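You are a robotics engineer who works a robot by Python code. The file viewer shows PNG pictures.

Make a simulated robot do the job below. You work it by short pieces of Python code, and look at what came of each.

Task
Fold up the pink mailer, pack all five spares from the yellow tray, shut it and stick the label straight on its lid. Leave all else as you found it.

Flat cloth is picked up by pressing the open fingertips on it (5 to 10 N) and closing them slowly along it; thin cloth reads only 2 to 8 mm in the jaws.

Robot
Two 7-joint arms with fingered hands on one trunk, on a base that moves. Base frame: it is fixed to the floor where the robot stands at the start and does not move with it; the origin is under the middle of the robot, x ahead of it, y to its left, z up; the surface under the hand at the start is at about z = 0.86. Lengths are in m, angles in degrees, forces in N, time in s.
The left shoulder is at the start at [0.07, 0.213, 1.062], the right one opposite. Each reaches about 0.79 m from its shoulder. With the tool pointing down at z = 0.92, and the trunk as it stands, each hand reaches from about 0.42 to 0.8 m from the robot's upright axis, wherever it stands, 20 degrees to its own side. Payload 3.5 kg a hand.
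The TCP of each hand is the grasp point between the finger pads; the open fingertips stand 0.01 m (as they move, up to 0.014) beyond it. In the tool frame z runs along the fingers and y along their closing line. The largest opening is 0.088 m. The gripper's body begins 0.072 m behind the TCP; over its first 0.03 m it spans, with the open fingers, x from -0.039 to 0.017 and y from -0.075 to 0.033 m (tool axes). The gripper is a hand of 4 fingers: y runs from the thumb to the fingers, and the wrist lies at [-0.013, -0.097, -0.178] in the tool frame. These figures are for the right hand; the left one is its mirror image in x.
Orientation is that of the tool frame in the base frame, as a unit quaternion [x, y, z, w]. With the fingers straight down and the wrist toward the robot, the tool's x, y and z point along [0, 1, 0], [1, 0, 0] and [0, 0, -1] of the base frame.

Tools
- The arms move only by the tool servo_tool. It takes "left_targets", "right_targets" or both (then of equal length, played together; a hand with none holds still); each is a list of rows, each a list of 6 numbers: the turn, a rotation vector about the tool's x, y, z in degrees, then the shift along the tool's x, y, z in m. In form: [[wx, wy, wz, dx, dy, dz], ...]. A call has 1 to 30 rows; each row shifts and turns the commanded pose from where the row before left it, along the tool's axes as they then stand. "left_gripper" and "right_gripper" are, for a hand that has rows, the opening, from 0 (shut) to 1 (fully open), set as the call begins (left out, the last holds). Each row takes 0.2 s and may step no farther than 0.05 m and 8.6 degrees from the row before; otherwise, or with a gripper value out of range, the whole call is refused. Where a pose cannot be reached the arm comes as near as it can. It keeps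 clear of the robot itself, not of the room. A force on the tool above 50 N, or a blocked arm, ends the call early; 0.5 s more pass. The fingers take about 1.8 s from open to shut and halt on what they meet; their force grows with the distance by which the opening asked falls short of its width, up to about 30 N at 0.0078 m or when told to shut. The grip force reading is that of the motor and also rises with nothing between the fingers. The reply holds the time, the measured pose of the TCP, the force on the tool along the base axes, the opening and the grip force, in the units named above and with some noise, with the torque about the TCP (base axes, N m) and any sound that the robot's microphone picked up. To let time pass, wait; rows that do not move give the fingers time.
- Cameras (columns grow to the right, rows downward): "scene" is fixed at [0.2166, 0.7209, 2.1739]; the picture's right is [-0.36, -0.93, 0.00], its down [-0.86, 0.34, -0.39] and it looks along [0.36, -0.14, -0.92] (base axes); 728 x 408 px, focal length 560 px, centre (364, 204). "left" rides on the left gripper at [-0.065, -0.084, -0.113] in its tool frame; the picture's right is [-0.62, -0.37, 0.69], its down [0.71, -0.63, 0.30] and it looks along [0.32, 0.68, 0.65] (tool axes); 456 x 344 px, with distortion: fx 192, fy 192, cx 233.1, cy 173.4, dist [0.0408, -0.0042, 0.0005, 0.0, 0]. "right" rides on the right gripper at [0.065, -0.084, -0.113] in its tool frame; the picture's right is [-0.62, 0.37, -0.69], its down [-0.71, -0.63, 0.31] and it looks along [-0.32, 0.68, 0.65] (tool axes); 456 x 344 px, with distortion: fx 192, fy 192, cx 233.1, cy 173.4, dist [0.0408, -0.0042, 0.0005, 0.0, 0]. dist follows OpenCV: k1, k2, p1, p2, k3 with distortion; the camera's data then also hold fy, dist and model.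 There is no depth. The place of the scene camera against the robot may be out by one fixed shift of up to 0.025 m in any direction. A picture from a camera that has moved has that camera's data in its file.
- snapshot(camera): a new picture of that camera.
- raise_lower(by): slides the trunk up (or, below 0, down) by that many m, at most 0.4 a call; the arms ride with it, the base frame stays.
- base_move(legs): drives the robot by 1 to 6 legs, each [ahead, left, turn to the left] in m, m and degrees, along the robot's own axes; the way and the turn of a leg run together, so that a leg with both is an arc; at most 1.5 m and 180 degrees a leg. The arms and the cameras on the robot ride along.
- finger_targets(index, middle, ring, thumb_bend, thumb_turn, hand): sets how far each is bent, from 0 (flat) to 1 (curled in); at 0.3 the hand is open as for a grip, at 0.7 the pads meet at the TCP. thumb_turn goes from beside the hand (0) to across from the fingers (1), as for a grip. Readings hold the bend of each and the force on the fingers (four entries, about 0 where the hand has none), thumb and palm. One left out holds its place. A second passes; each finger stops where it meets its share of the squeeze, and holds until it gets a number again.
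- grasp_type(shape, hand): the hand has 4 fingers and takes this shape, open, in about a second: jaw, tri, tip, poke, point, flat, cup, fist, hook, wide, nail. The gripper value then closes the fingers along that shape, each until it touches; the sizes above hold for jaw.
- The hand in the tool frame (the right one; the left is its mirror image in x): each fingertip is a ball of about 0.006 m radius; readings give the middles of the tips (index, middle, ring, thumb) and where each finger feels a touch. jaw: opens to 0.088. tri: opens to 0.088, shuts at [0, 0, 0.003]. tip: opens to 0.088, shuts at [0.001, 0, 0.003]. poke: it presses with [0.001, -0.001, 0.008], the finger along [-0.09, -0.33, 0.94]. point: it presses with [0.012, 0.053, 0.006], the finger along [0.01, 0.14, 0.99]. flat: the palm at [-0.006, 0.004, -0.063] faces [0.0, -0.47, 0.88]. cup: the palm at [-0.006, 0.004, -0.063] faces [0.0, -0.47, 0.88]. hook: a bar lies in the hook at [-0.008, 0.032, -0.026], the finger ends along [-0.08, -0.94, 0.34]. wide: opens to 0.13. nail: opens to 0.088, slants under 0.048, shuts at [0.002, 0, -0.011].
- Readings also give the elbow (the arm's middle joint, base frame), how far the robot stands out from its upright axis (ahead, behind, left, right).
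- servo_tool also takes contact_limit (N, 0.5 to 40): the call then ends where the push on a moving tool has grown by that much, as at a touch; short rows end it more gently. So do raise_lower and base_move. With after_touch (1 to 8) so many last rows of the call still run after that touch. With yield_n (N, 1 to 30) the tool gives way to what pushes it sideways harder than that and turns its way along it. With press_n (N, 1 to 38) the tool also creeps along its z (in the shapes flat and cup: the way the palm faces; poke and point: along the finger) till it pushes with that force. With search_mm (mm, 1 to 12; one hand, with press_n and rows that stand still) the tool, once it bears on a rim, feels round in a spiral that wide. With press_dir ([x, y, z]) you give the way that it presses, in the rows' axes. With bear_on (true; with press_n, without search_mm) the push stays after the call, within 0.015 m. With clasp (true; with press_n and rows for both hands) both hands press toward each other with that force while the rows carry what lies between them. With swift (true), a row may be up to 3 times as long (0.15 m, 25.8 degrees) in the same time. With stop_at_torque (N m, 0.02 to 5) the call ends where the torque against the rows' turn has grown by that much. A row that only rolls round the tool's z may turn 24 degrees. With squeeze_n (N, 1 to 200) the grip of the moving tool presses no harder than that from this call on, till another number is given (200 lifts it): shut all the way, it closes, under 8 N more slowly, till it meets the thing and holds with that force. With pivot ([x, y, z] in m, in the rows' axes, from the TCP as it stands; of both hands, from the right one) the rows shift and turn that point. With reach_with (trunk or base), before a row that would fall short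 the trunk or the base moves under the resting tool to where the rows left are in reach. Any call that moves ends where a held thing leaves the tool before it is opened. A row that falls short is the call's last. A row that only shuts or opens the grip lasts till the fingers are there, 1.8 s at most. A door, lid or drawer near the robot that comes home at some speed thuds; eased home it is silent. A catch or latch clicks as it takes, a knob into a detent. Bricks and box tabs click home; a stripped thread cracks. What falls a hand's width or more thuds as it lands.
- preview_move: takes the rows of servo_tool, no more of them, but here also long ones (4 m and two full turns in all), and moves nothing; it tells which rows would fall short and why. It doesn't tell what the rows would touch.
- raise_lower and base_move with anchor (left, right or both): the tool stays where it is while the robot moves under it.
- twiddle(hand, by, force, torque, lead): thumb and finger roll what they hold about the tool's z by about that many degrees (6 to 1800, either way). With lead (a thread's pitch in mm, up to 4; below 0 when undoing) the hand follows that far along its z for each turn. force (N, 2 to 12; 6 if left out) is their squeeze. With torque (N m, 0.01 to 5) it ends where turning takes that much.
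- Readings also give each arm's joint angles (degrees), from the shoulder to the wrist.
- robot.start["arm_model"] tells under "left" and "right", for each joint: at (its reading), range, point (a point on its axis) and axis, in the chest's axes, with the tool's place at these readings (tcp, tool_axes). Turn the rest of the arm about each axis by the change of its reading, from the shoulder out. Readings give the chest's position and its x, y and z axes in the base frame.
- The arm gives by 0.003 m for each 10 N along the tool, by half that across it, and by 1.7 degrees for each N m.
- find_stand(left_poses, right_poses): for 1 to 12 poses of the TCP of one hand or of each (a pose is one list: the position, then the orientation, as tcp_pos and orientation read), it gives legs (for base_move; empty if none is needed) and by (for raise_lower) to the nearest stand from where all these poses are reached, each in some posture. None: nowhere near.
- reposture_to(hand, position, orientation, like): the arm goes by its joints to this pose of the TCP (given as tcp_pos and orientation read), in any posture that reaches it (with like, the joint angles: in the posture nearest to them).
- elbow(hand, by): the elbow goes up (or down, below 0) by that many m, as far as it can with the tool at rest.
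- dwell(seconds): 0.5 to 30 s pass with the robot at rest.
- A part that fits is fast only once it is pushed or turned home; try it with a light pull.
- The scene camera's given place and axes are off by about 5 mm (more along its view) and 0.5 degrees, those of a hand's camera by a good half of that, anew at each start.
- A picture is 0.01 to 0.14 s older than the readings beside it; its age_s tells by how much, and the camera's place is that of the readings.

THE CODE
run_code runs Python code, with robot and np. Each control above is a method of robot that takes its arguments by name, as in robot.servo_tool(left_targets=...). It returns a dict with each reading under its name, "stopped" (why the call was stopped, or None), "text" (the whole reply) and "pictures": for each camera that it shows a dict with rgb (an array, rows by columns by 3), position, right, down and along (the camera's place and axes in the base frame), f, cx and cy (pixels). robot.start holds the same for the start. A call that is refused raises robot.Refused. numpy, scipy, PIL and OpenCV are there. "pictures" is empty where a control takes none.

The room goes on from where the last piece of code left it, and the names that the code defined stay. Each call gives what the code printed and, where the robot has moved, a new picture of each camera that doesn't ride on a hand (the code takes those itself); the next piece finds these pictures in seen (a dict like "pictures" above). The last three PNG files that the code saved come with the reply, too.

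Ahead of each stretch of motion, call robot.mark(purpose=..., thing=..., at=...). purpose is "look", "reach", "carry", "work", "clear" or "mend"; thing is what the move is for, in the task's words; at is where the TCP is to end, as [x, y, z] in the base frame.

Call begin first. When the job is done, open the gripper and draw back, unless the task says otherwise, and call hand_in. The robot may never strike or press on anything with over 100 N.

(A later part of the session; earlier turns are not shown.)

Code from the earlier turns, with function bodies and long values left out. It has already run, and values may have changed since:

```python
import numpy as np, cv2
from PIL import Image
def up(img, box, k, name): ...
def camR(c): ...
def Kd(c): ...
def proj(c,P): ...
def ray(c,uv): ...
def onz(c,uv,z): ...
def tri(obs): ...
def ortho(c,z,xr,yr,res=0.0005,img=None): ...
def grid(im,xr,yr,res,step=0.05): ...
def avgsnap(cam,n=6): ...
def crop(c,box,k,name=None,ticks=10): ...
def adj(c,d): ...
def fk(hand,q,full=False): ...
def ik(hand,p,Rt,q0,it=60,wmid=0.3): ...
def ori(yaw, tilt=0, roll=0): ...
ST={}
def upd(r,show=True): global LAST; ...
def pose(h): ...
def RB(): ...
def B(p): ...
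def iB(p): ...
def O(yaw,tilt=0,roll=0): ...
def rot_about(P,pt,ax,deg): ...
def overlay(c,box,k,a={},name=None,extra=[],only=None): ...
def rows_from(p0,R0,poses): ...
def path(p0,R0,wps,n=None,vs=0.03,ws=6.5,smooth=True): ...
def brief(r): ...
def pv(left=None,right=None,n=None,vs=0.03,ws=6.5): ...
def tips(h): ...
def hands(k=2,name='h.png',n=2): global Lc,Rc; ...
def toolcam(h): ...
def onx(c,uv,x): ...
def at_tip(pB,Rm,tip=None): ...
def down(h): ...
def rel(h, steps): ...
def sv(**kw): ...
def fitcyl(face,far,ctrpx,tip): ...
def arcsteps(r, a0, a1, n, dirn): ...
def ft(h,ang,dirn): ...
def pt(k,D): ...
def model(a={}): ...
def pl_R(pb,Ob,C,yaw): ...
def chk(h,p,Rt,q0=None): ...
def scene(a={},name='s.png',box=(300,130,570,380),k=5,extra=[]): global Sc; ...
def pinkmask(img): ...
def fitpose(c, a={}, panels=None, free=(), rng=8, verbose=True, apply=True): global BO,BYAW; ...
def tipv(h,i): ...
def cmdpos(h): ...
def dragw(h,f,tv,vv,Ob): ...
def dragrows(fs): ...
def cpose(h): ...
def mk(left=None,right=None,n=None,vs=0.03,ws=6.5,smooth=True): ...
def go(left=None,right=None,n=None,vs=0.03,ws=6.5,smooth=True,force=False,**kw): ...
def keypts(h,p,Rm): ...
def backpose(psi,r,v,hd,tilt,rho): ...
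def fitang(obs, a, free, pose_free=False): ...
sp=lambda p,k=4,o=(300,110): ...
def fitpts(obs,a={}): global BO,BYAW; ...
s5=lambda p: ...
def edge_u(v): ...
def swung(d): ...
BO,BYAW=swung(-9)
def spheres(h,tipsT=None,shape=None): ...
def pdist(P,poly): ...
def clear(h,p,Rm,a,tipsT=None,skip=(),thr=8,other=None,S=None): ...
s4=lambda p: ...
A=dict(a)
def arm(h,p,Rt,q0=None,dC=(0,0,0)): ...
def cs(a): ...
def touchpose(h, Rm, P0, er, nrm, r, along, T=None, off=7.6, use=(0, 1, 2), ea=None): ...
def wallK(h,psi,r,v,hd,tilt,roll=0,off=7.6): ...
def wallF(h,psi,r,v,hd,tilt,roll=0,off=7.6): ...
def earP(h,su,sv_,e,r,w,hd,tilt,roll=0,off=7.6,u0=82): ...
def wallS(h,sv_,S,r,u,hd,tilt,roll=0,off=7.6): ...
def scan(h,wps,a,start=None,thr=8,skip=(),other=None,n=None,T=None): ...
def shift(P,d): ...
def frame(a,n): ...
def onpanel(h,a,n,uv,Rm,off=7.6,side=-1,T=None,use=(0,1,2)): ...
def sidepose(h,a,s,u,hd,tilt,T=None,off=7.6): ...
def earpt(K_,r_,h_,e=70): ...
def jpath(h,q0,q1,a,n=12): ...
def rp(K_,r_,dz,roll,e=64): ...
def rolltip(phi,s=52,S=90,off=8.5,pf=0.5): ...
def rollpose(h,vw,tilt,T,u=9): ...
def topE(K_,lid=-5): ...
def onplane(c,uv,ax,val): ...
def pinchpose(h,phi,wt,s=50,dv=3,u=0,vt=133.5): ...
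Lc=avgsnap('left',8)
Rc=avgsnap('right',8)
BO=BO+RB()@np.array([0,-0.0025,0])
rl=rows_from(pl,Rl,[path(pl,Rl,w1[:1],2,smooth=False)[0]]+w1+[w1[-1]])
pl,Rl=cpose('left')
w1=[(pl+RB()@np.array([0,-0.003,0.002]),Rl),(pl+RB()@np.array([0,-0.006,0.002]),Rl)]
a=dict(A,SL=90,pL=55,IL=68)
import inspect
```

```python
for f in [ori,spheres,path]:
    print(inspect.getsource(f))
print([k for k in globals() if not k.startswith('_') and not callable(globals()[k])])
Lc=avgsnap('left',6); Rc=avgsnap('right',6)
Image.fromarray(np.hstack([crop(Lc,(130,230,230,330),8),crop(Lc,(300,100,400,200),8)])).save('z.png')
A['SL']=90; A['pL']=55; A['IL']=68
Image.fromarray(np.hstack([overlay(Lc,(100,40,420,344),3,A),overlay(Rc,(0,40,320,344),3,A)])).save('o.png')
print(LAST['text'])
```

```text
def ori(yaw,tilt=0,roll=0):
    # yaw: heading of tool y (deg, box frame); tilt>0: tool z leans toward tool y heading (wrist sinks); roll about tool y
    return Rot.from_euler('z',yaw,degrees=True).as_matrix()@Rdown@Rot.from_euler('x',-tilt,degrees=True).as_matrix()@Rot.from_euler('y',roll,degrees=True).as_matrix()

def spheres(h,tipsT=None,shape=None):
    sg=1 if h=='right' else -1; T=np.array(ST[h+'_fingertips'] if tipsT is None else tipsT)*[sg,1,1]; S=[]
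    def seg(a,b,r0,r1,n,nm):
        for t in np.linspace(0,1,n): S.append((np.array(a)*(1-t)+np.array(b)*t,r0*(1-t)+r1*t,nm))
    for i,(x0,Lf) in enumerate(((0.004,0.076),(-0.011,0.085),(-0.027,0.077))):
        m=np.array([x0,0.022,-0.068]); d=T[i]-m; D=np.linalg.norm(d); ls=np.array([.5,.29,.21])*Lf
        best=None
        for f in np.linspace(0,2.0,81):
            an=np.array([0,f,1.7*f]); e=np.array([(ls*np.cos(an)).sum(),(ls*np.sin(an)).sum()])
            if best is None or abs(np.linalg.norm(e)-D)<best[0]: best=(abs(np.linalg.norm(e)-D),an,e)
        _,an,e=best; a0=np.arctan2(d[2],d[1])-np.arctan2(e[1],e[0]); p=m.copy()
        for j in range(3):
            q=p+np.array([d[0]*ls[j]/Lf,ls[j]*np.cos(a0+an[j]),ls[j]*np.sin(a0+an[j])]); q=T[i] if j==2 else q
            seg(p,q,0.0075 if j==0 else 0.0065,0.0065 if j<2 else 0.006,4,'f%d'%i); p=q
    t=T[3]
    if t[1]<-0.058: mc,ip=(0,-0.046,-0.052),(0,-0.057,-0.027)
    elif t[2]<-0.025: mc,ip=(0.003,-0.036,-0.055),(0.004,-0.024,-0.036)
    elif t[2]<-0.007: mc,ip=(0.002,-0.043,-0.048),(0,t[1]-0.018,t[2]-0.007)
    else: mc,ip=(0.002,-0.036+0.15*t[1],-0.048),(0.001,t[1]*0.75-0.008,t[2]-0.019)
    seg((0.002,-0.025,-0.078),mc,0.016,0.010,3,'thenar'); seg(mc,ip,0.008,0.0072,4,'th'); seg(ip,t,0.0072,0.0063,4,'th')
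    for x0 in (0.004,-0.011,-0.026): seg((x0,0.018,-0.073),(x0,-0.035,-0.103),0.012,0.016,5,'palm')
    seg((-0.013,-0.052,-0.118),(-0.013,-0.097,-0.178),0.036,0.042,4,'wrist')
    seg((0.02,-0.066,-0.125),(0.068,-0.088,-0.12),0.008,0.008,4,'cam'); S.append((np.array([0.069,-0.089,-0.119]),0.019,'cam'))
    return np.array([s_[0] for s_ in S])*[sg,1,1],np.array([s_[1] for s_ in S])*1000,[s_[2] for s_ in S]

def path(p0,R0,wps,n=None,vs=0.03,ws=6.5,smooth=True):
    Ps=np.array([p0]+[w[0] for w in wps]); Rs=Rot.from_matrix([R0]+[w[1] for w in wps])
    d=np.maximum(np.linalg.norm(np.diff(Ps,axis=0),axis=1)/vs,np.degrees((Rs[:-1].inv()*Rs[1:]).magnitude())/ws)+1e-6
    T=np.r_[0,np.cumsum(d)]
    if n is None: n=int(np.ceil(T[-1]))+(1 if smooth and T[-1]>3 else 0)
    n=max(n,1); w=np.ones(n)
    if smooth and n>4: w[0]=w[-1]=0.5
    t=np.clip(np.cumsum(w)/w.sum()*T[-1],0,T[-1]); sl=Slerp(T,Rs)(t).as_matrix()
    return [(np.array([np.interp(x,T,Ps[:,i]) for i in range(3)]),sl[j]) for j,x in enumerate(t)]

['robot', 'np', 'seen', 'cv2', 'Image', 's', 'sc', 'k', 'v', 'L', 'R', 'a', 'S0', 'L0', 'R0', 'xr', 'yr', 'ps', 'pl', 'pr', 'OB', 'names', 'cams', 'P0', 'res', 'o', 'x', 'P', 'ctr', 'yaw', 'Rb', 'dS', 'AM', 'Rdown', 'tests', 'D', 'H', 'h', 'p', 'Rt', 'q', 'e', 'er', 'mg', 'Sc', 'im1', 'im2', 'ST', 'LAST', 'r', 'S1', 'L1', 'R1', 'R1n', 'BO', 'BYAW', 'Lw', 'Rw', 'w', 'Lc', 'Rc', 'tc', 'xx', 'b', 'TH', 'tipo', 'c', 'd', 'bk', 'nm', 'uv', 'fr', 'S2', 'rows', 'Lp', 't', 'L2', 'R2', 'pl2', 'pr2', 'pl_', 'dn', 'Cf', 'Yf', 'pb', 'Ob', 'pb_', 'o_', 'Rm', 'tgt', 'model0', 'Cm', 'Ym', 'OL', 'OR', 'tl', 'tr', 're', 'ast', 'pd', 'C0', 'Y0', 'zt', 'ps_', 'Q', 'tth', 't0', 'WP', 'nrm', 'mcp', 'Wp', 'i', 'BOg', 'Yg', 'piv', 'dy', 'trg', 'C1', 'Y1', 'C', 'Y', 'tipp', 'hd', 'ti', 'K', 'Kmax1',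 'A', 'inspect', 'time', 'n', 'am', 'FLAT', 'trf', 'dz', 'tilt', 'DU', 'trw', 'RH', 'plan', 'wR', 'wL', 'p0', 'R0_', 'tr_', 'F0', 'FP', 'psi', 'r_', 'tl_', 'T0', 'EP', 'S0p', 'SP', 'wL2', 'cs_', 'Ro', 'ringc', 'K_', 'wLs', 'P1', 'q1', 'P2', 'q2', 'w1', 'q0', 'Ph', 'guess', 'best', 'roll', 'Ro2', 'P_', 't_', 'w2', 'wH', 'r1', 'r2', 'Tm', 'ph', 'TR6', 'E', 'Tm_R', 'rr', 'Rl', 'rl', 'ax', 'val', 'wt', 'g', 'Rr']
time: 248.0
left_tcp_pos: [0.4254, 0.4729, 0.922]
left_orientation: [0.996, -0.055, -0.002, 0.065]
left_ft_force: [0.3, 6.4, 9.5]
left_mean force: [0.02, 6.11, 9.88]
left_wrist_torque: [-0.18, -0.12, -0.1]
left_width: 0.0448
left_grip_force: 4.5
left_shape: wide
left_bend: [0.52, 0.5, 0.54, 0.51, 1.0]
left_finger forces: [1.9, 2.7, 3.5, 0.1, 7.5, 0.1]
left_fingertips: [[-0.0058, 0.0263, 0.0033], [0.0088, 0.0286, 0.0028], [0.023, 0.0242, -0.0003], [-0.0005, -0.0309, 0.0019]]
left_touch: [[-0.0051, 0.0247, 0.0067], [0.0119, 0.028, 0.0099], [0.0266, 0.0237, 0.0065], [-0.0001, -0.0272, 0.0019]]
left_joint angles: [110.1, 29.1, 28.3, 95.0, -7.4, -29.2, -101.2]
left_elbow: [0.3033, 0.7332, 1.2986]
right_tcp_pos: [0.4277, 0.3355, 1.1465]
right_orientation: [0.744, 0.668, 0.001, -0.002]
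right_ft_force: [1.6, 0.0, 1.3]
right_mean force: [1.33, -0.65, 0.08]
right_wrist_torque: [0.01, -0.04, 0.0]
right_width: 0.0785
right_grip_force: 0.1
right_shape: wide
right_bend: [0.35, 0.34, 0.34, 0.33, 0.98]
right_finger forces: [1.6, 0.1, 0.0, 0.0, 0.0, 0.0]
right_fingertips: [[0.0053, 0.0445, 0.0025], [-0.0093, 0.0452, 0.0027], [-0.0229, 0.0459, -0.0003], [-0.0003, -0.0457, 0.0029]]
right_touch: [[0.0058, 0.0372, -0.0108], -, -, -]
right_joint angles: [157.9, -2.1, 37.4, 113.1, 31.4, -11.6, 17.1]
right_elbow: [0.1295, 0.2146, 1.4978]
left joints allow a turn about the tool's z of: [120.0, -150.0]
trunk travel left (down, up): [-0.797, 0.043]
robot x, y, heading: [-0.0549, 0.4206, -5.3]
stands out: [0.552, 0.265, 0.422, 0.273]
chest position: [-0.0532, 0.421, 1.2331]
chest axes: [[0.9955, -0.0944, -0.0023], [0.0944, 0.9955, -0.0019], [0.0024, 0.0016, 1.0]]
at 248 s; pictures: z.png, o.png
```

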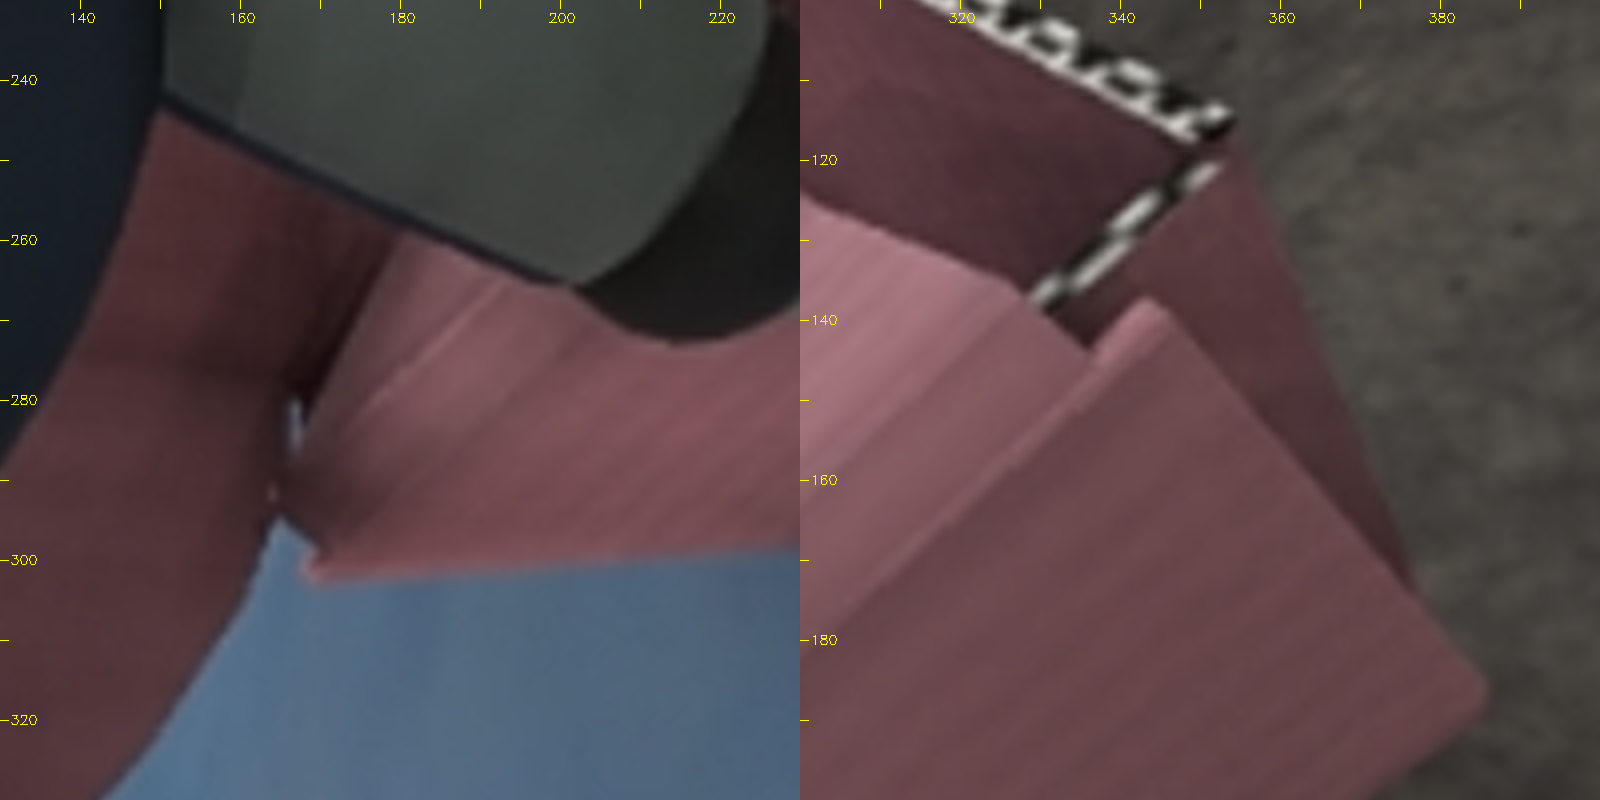

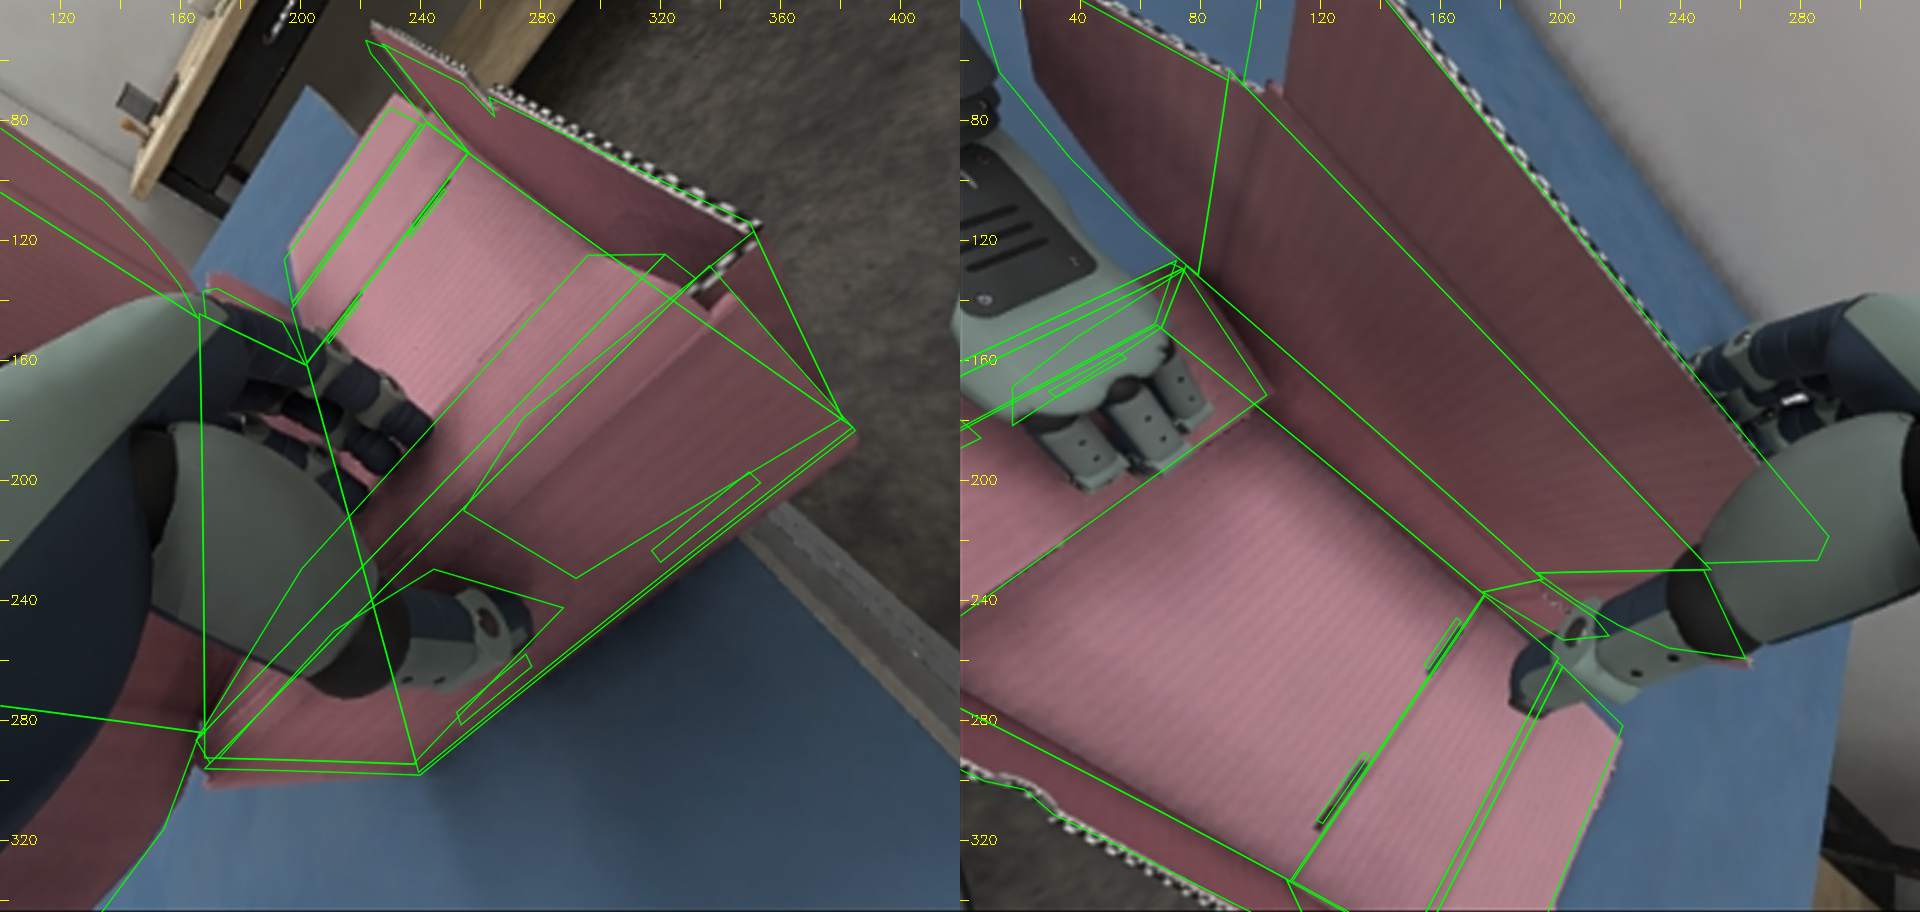

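```python
for k in ['FLAT','trf','trw','TR6','Tm_R','Tm','tl_','tr_','tl','tr','TH','tth','RH','Ph']:
    print(k,np.round(np.array(globals()[k],dtype=object).tolist(),4).tolist() if k not in('RH','Ph') else (np.round(iB(globals()[k][0]),1) if isinstance(globals()[k],tuple) else globals()[k]))
Image.fromarray(np.hstack([crop(Rc,(100,230,240,344),7),crop(Lc,(190,70,304,184),7)])).save('z.png')
bo,by=BO.copy(),BYAW
for c in (Rc,Lc):
    print(np.round(iB(c['position']),1))
print(np.round(onplane(Lc,(385,187),2,0),1),np.round(onplane(Lc,(240,297),2,0),1))
for uv in [(166.5,249),(156,264.5),(135.5,294),(119,317),(220.5,286)]: print('R',uv,np.round(onplane(Rc,uv,2,1),1))
for uv in [(250,99.5),(237.5,115.5),(220,137.5),(196,122),(232,71)]: print('L',uv,np.round(onplane(Lc,uv,2,1),1))
```

```text
Traceback (most recent call last):
  File "code111", line 2, in <module>
    print(k,np.round(np.array(globals()[k],dtype=object).tolist(),4).tolist() if k not in('RH','Ph') else (np.round(iB(globals()[k][0]),1) if isinstance(globals()[k],tuple) else globals()[k]))
            ~~~~~~~~^^^^^^^^^^^^^^^^^^^^^^^^^^^^^^^^^^^^^^^^^^^^^^^^
TypeError: unsupported operand type(s) for *: 'dict' and 'float'
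at 248 s; pictures: none, as the robot has not moved
```

```python
for k in ['FLAT','trf','trw','TR6','Tm_R','Tm','tl_','tr_','TH']:
    print(k,str(globals()[k])[:400].replace('\n',''))
Image.fromarray(np.hstack([crop(Rc,(100,230,240,344),7),crop(Lc,(180,60,294,174),7)])).save('z.png')
for c in (Rc,Lc):
    print(np.round(iB(c['position']),1))
print(np.round(onplane(Lc,(385,187),2,0),1),np.round(onplane(Lc,(240,297),2,0),1))
for uv in [(166.5,249),(156,264.5),(135.5,294),(119,317),(220.5,286)]: print('R',uv,np.round(onplane(Rc,uv,2,1),1))
for uv in [(250,99.5),(237.5,115.5),(220,137.5),(196,122),(232,71)]: print('L',uv,np.round(onplane(Lc,uv,2,1),1))
```

```text
FLAT {'left': array([[-0.0101,  0.0819, -0.0209],       [ 0.0095,  0.088 , -0.0157],       [ 0.0278,  0.0819, -0.0211],       [-0.0015, -0.0657, -0.0063]]), 'right': array([[ 0.0101,  0.0819, -0.0209],       [-0.0095,  0.088 , -0.0157],       [-0.0278,  0.0819, -0.0211],       [ 0.0015, -0.0657, -0.0063]])}
trf [-0.0095  0.088  -0.0157]
trw [-0.0089  0.0713 -0.0117]
TR6 [[ 0.005  0.045  0.003] [-0.009  0.046  0.003] [-0.023  0.045  0.   ] [ 0.    -0.047  0.001]]
Tm_R [-0.009   0.0443  0.0034]
Tm [0.0088 0.0433 0.0036]
tl_ 21.556846772050328
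tr_ [ 0.0278  0.0819 -0.0211]
TH [-0.0003 -0.0256 -0.012 ]
[-65.9  26.6 395.6]
[-65.3 198.3 159.1]
[-79.3 127.9   0. ] [ 80.6 125.2   0. ]
R (166.5, 249) [  54.9 -123.5    1. ]
R (156, 264.5) [  23.  -123.6    1. ]
R (135.5, 294) [ -28.5 -122.9    1. ]
R (119, 317) [ -61.9 -121.7    1. ]
R (220.5, 286) [  66.3 -284.9    1. ]
L (250, 99.5) [ -64.8 -121.2    1. ]
L (237.5, 115.5) [ -30.9 -121.9    1. ]
L (220, 137.5) [  20.7 -123.9    1. ]
L (196, 122) [  64.1 -289.5    1. ]
L (232, 71) [ -85.2 -283.5    1. ]
at 248 s; pictures: z.png
```

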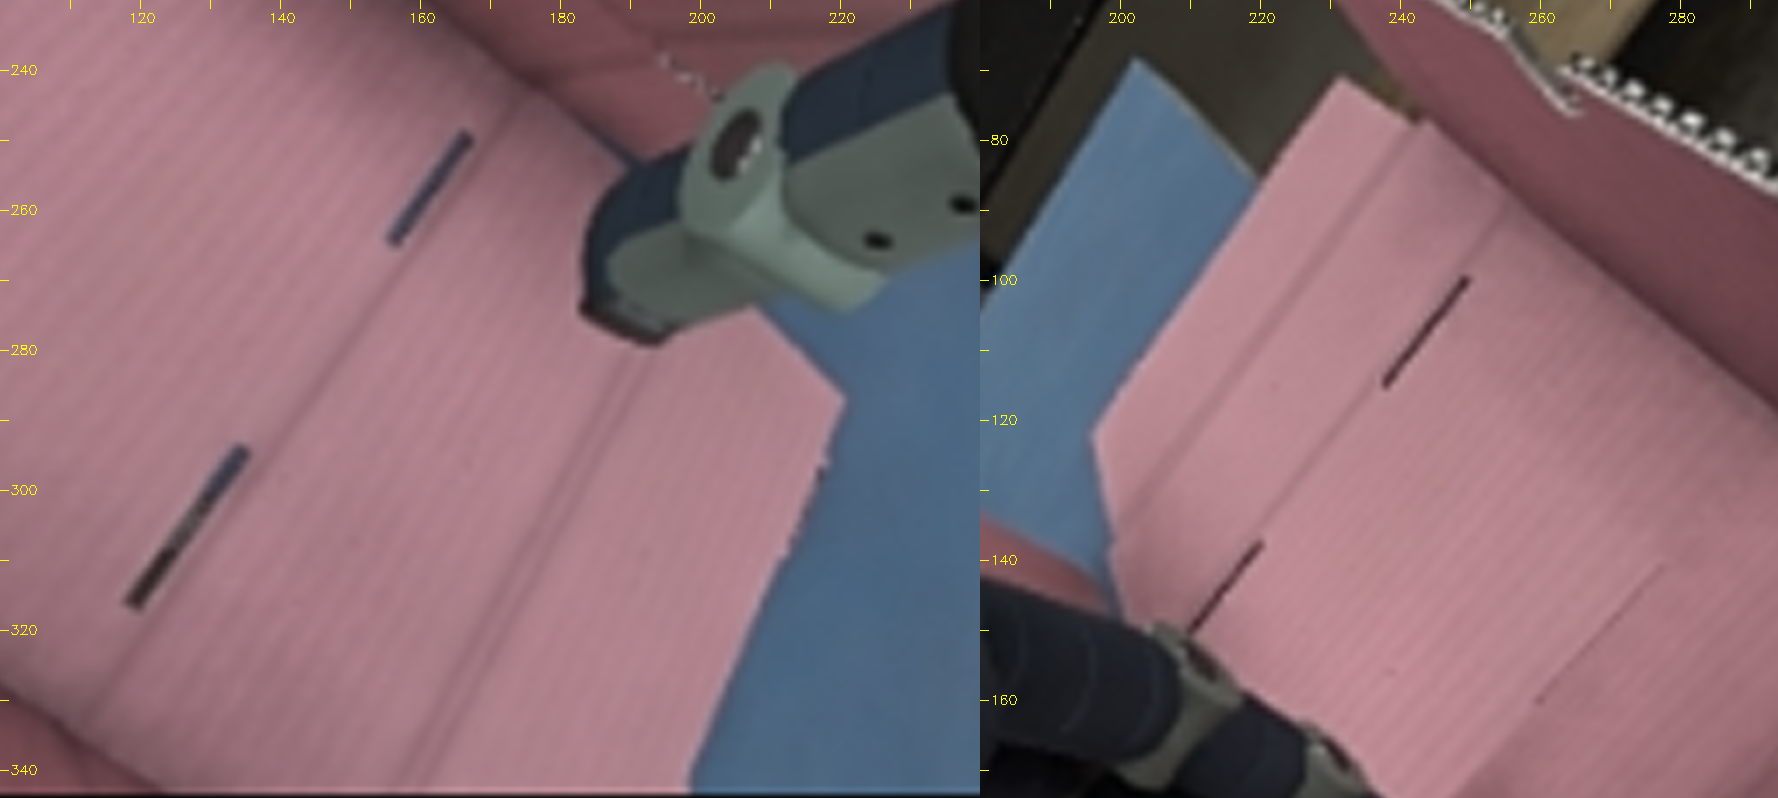

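```python
BO=B([-1.5,-1.7,0]); BYAW-=1.0
print('F corner',np.round(onplane(Lc,(352,116),2,73),1),'notch',np.round(onplane(Lc,(264,75),2,62),1))
Lc0,Rc0=Lc,Rc
P=(B([18,-37,302]),O(0,-3))
robot.mark(purpose='clear',thing='pink mailer lid',at=P[0].tolist())
go(right=[P],n=5,right_gripper=1.0)
hands(); print(ST['left_mean force'] if 'left_mean force' in ST else '', ST['right_fingertips'],ST['right_bend'])
Image.fromarray(np.hstack([crop(Lc0,(100,100,260,344),4),crop(Lc,(100,100,260,344),4)])).save('z.png')
```

```text
F corner [-90.9 124.4  73. ] notch [-90.3  -6.5  62. ]
t 249.6 stopped: None
  left B [ -0.2 100.2  55.8] F(box) [-0.4  3.7  4.1] w 0.0448 g 3.4 ff [0.3, 0.1, 1.9, 0.0, 3.4, 0.0] q [ 110.   29.   28.   95.   -7.  -29. -101.]
  right B [ 17.8 -36.9 301.8] F(box) [0.3 0.  0.2] w 0.1299 g 0.0 ff [0.1, 0.1, 0.0, 0.0, 0.0, 0.0] q [160.  -2.  38. 110.  32. -19.  16.]
  > right joints allow a turn about the tool's z of: [30.0, -170.0]
[0.02, 6.11, 9.88] [[0.0059, 0.0711, -0.0123], [-0.0095, 0.0711, -0.0103], [-0.0234, 0.0714, -0.0138], [-0.0001, -0.0708, -0.0132]] [0.13, 0.15, 0.12, 0.0, 1.0]
at 250 s; pictures: scene, h.png, z.png
```

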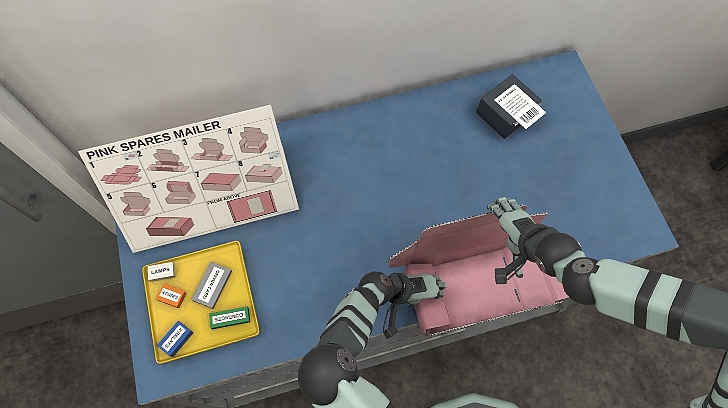

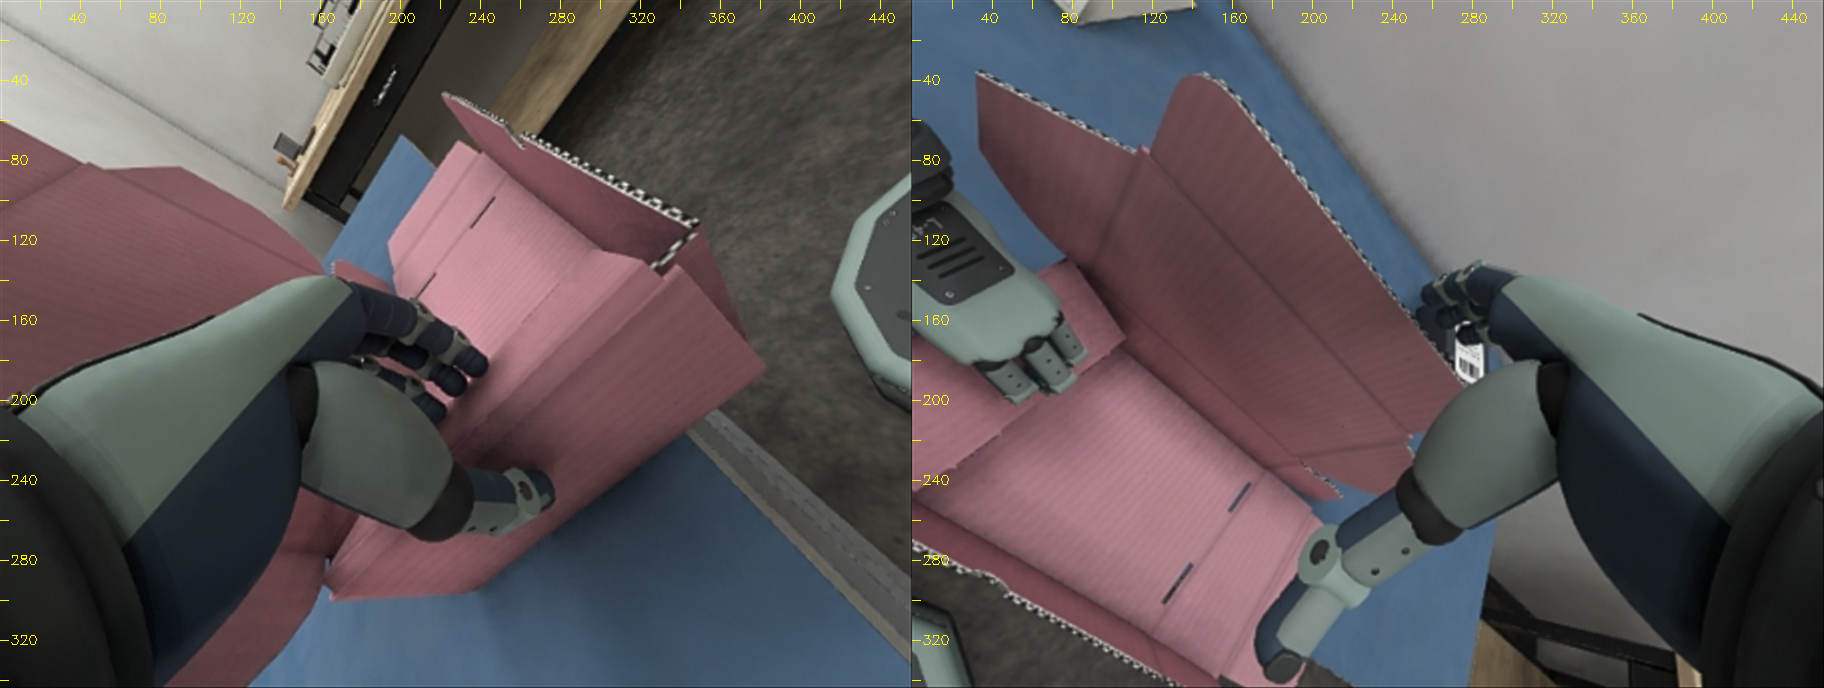

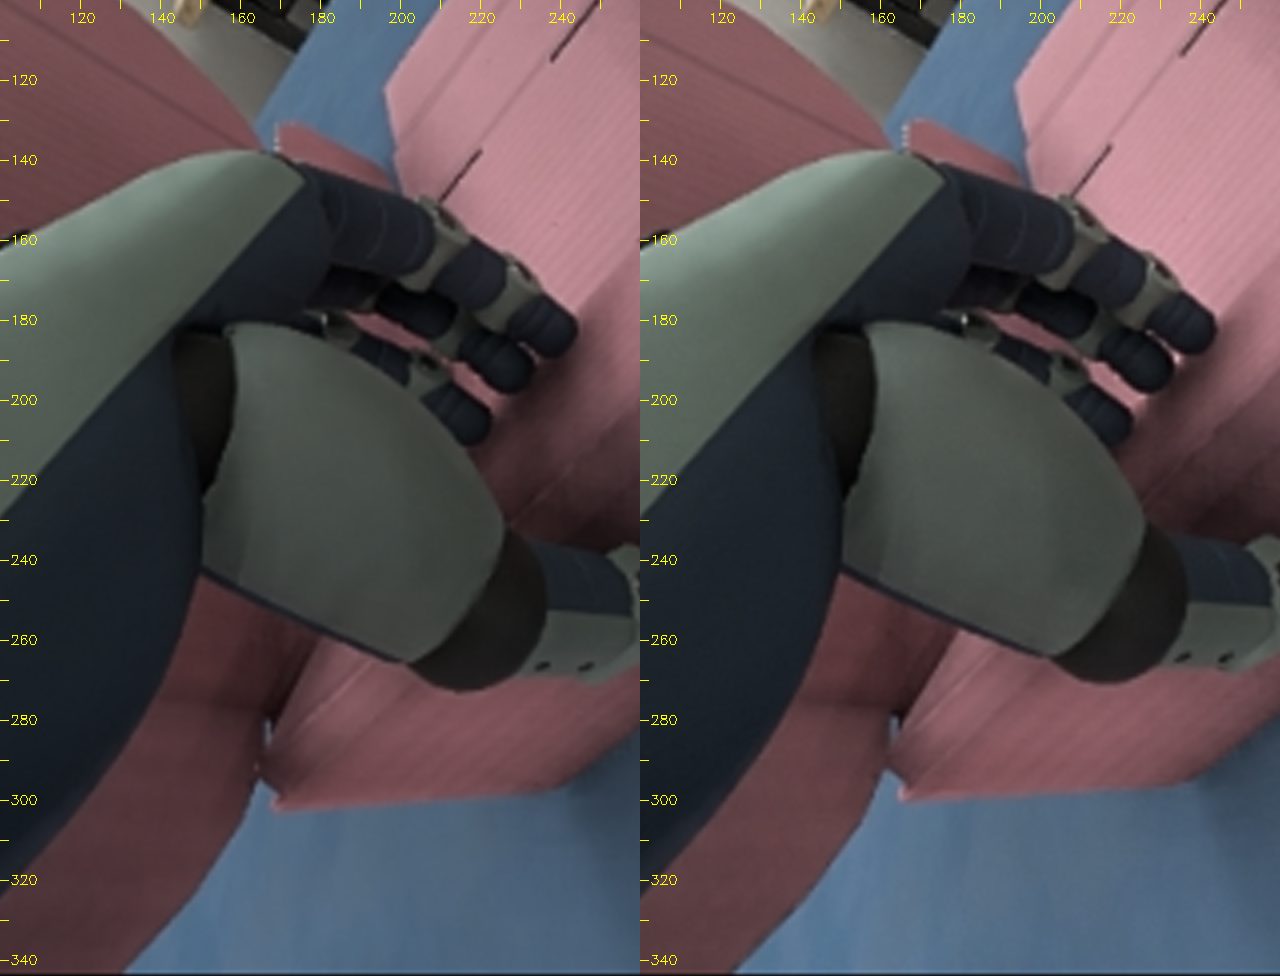

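```python
A.update(lid=2,SL=89,pL=62,IL=62)
Tm_R=tipv('right',1)
W=[at_tip([40,-45,310],O(0,-10),Tm_R),at_tip([10,-45,240],O(0,-20),Tm_R),at_tip([-15,-45,100],O(0,-28),Tm_R),at_tip([-19,-45,10],O(0,-28),Tm_R)]
print(tips('right').round())
scan('right',W,dict(A,F=79),thr=10,other=('left',*pose('left')))
pv(right=W)
for P in W:
    q,e,er,mg,PP=arm('right',*P); print(np.round(q),round(e,4),np.round(PP[3]),np.round(PP[-2]))
```

```text
[[ 89. -31. 311.]
 [ 89. -47. 309.]
 [ 90. -61. 312.]
 [-52. -37. 318.]]
   r 0 {'T:f0': 9, 'T:f1': 8}
   r 16 {'base:f0': 5, 'base:f1': 3, 'base:f2': 6, 'bench:f0': 8, 'bench:f1': 7, 'bench:f2': 9}
rows 13
every row is in reach
right fingertips at the last pose, as now bent (base frame): [[0.389, 0.344, 0.875], [0.387, 0.33, 0.874], [0.386, 0.316, 0.876], [0.265, 0.355, 0.942]]
[149.  12.  61. 111.  60. -22.   9.] 0.0 [-227. -253.  615.] [-96. -48. 504.]
[144.  11.  59. 114.  55. -24.  12.] 0.0 [-203. -249.  598.] [-91. -48. 455.]
[128.   6.  50. 116.  46. -12.  16.] 0.0 [-145. -221.  536.] [-85. -48. 327.]
[113.   2.  45. 111.  44.   1.  15.] 0.0 [-112. -203.  469.] [-89. -48. 237.]
at 250 s; pictures: scene
```

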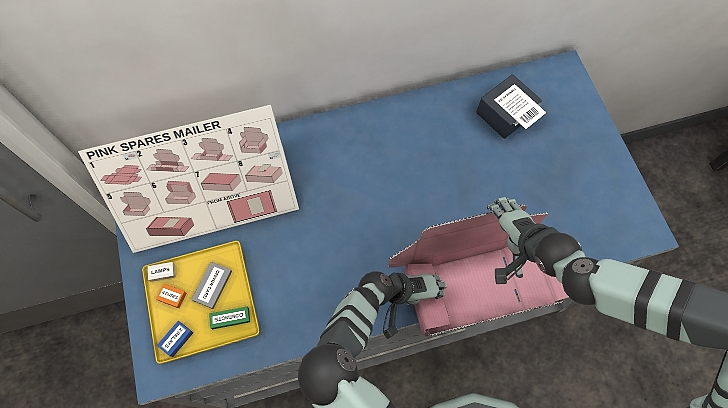

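```python
W[0]=at_tip([42,-45,316],O(0,-10),Tm_R)
robot.mark(purpose='reach',thing='pink mailer base and front wall',at=W[-1][0].tolist())
go(right=W)
dn=(O(0,-28).T@np.array([0,0,-1.])).tolist()
sv(right_targets=[[0]*6]*4,press_n=15,press_dir=dn,bear_on=True)
print(tips('right').round(1),tips('left').round(1),iB(cmdpos('right')).round(1))
hands()
```

```text
t 252.7 stopped: None
  left B [ -0.7 101.   54.5] F(box) [-0.1  1.   1.7] w 0.0437 g 1.1 ff [0.1, 0.0, 1.1, 0.0, 1.4, 0.1] q [ 110.   29.   28.   95.   -7.  -29. -101.]
  right B [-88.8 -35.6  34.8] F(box) [0.5 0.4 0.2] w 0.1299 g 0.0 ff [0.0, 0.0, 0.0, 0.0, 0.1, 0.0] q [122.  -8.  33. 113.  28.  -2.  21.]
  > right joints allow a turn about the tool's z of: [40.0, -260.0]
t 254.0 stopped: None
  left B [ -0.6 101.4  54.6] F(box) [1.5 0.4 1.4] w 0.0437 g 1.0 ff [0.2, 0.1, 0.9, 0.0, 1.6, 0.1] q [ 110.   29.   28.   95.   -7.  -29. -101.]
  right B [-85.9 -35.3  27.1] F(box) [-2.  -0.6 14.2] w 0.1299 g 0.0 ff [0.0, 14.1, 0.0, 0.0, 0.0, 0.0] q [120.  -9.  33. 112.  28.  -0.  22.]
  > right joints allow a turn about the tool's z of: [40.0, -230.0]
[[ -16.8  -29.2    6.2]
 [ -19.1  -44.3    5.7]
 [ -15.8  -58.5    7.5]
 [-143.3  -35.5   70.6]] [[ -5.4  73.   54.5]
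 [  9.2  72.6  54.9]
 [ 24.1  77.8  57.7]
 [  0.1 128.5  48.4]] [-88.3 -35.8  22.3]
at 254 s; pictures: scene, h.png
```

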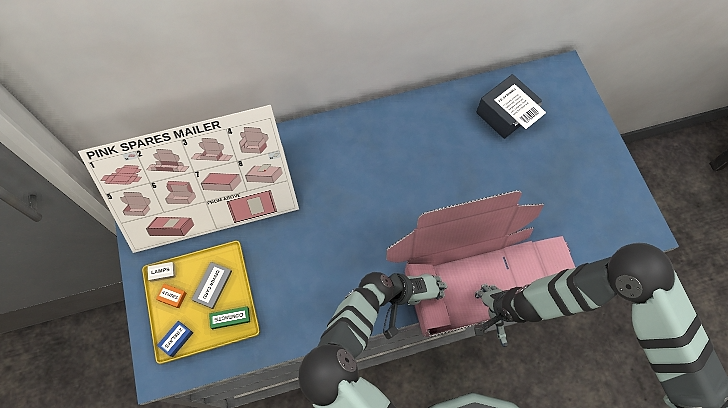

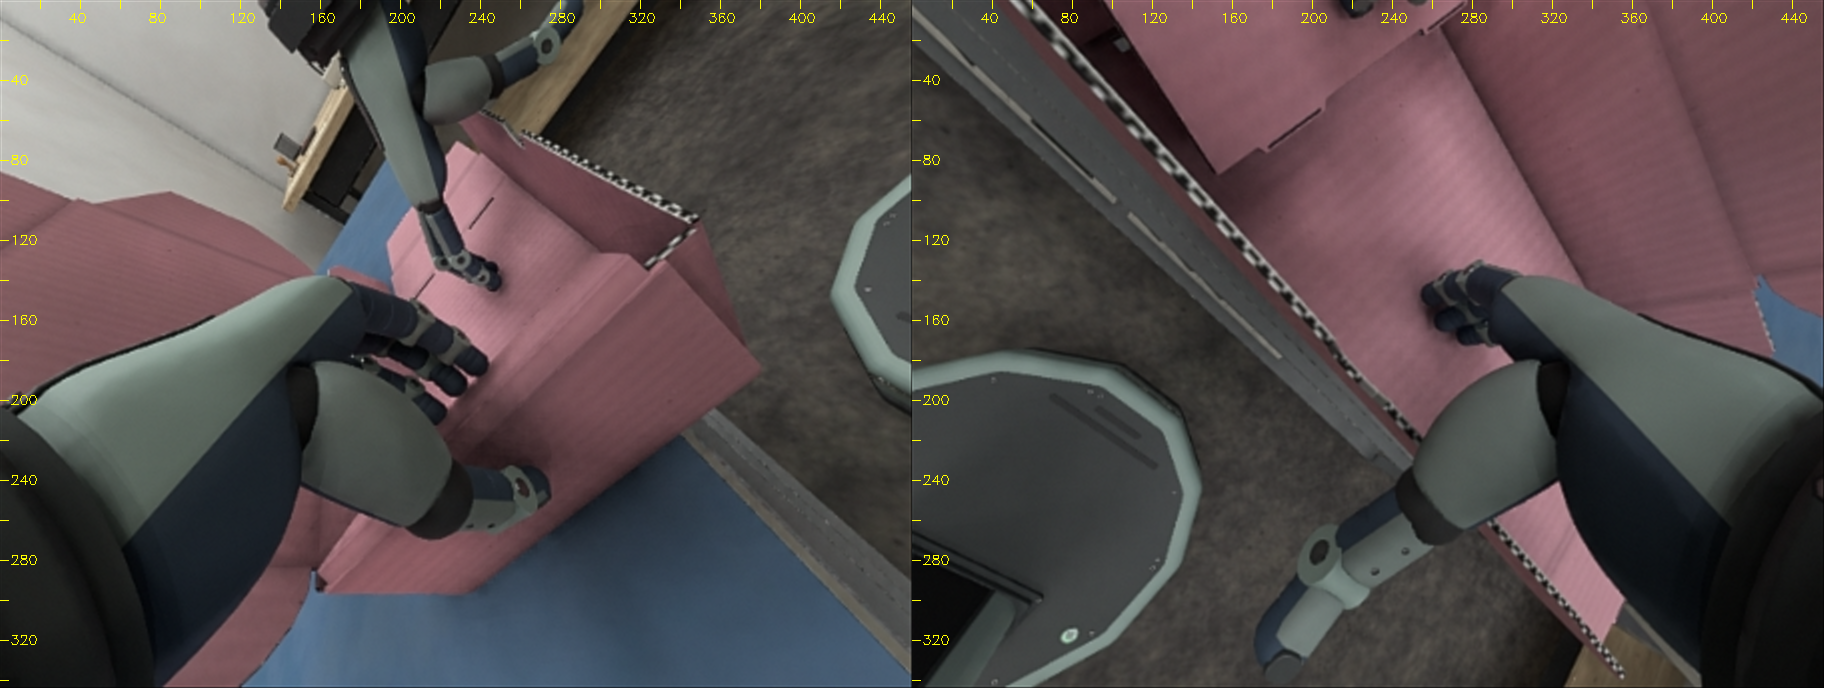

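```python
Lc=avgsnap('left',6); Rc=avgsnap('right',6)
Image.fromarray(np.hstack([crop(Lc,(120,240,220,340),8),crop(Lc,(290,90,390,190),8)])).save('z.png')
Image.fromarray(np.hstack([overlay(Lc,(100,40,420,344),3,dict(A,K=85,lid=-3)),overlay(Rc,(40,0,456,304),3,dict(A,K=85,lid=-3))])).save('o.png')
scene(dict(A,K=85,lid=-3),box=(370,170,590,350),k=6)
```

```text
at 254 s; pictures: z.png, s.png
```

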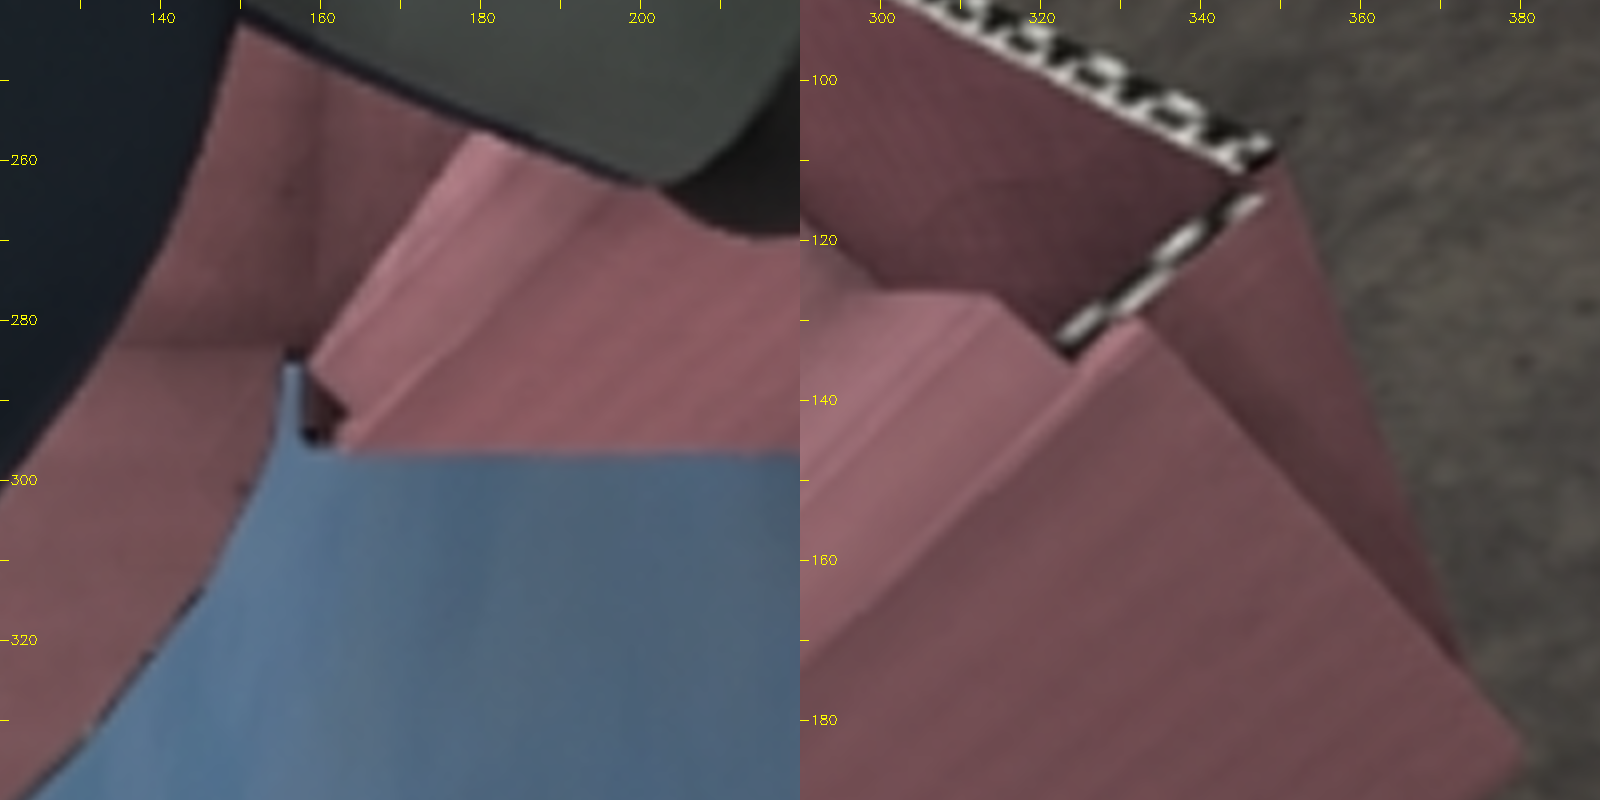

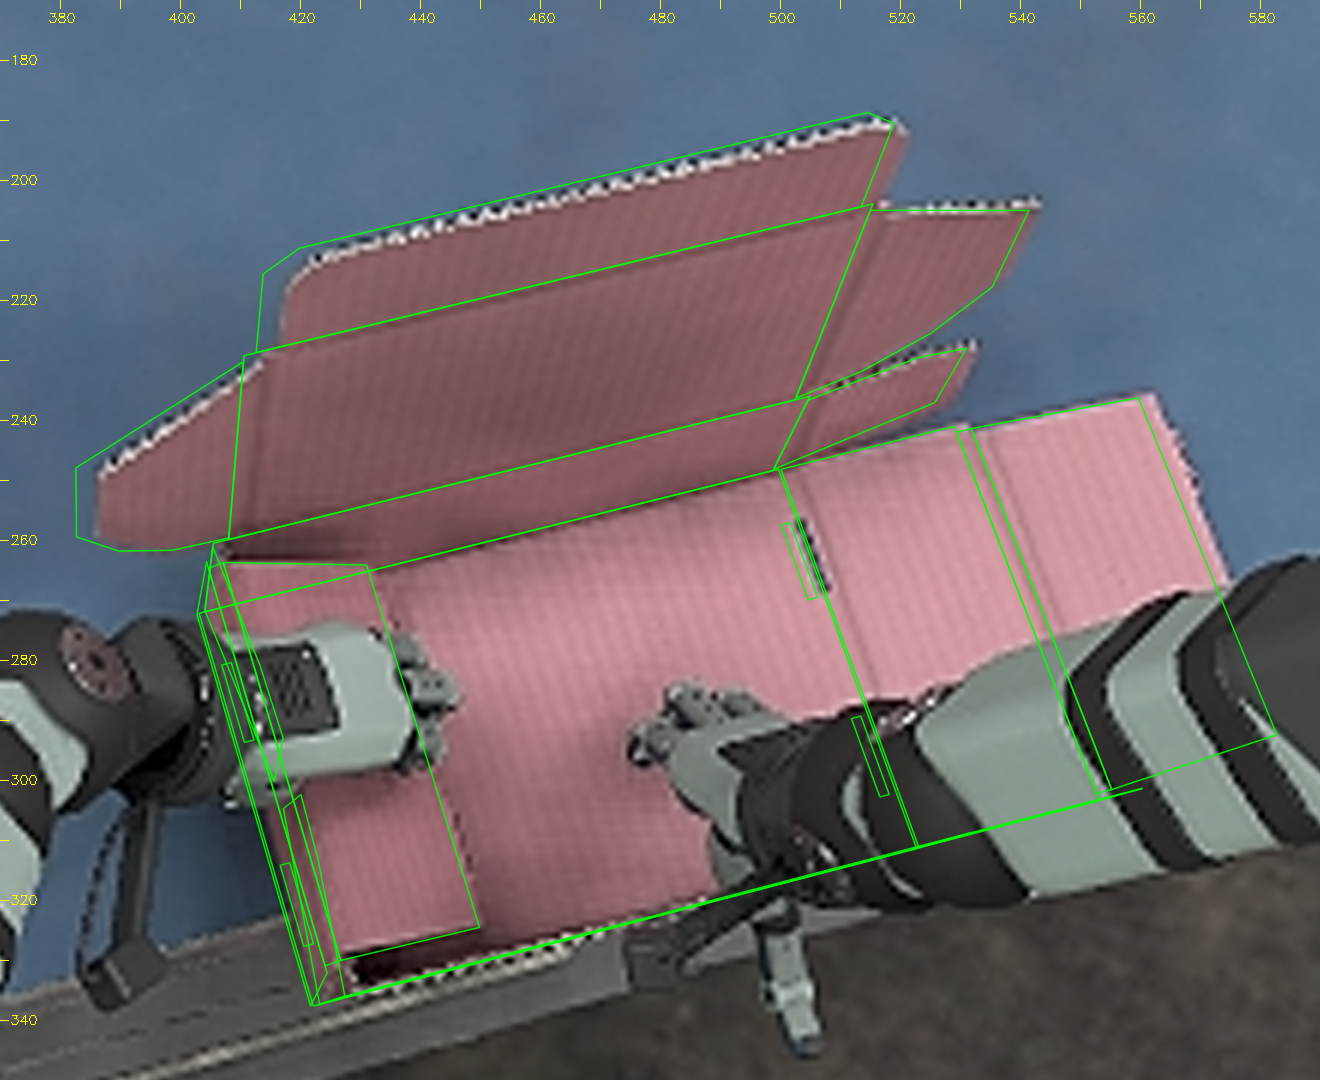

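```python
P=shift(cpose('left'),[0,-3,0])
robot.mark(purpose='work',thing='pink mailer left side wall',at=P[0].tolist())
go(left=[P],n=2)
robot.mark(purpose='work',thing='pink mailer front wall',at=pose('right')[0].tolist())
r=upd(robot.finger_targets(thumb_bend=0.55,hand='right'),False); brief(r)
print(tips('right').round(1),tips('left').round(1),ST['right_touch'],ST['right_bend'])
hands()
Image.fromarray(np.hstack([crop(Lc,(120,240,220,340),8),crop(Lc,(290,90,390,190),8)])).save('z.png')
```

```text
t 254.9 stopped: None
  left B [-3.1 97.6 55.6] F(box) [-0.3  2.3  1.7] w 0.0435 g 2.4 ff [0.4, 0.0, 0.8, 0.0, 3.4, 0.0] q [ 109.   28.   28.   95.   -7.  -28. -101.]
  right B [-86.6 -35.6  28.4] F(box) [-4.3 -0.9 16.6] w 0.1297 g 0.0 ff [0.1, 16.2, 0.1, 0.1, 0.0, 0.0] q [121.  -9.  33. 113.  28.   0.  22.]
  > left joints allow a turn about the tool's z of: [120.0, -130.0]
t 256.2 stopped: None
  left B [-3.4 98.1 55.5] F(box) [0.8 3.  1.8] w 0.0419 g 2.0 ff [0.5, 0.0, 0.4, 0.1, 3.8, 0.0] q [ 109.   28.   28.   95.   -7.  -29. -101.]
  right B [-88.4 -34.8  28.3] F(box) [-6.9 -0.4 17.8] w 0.0961 g 9.2 ff [0.1, 13.2, 0.0, 0.0, 4.4, 0.0] q [121.  -9.  33. 113.  28.  -0.  22.]
[[ -19.2  -28.8    7.7]
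 [ -19.7  -45.1    7.5]
 [ -18.2  -58.1    9.1]
 [-122.5  -47.4   44.4]] [[ -7.5  71.6  55.3]
 [  6.5  71.   56.2]
 [ 21.3  74.5  58.6]
 [ -3.3 126.   49.6]] [None, [-0.0074, 0.0737, -0.0051], None, [-0.007, -0.0142, -0.0418]] [0.13, 0.16, 0.12, 0.0, 1.0]
at 256 s; pictures: scene, h.png, z.png
```

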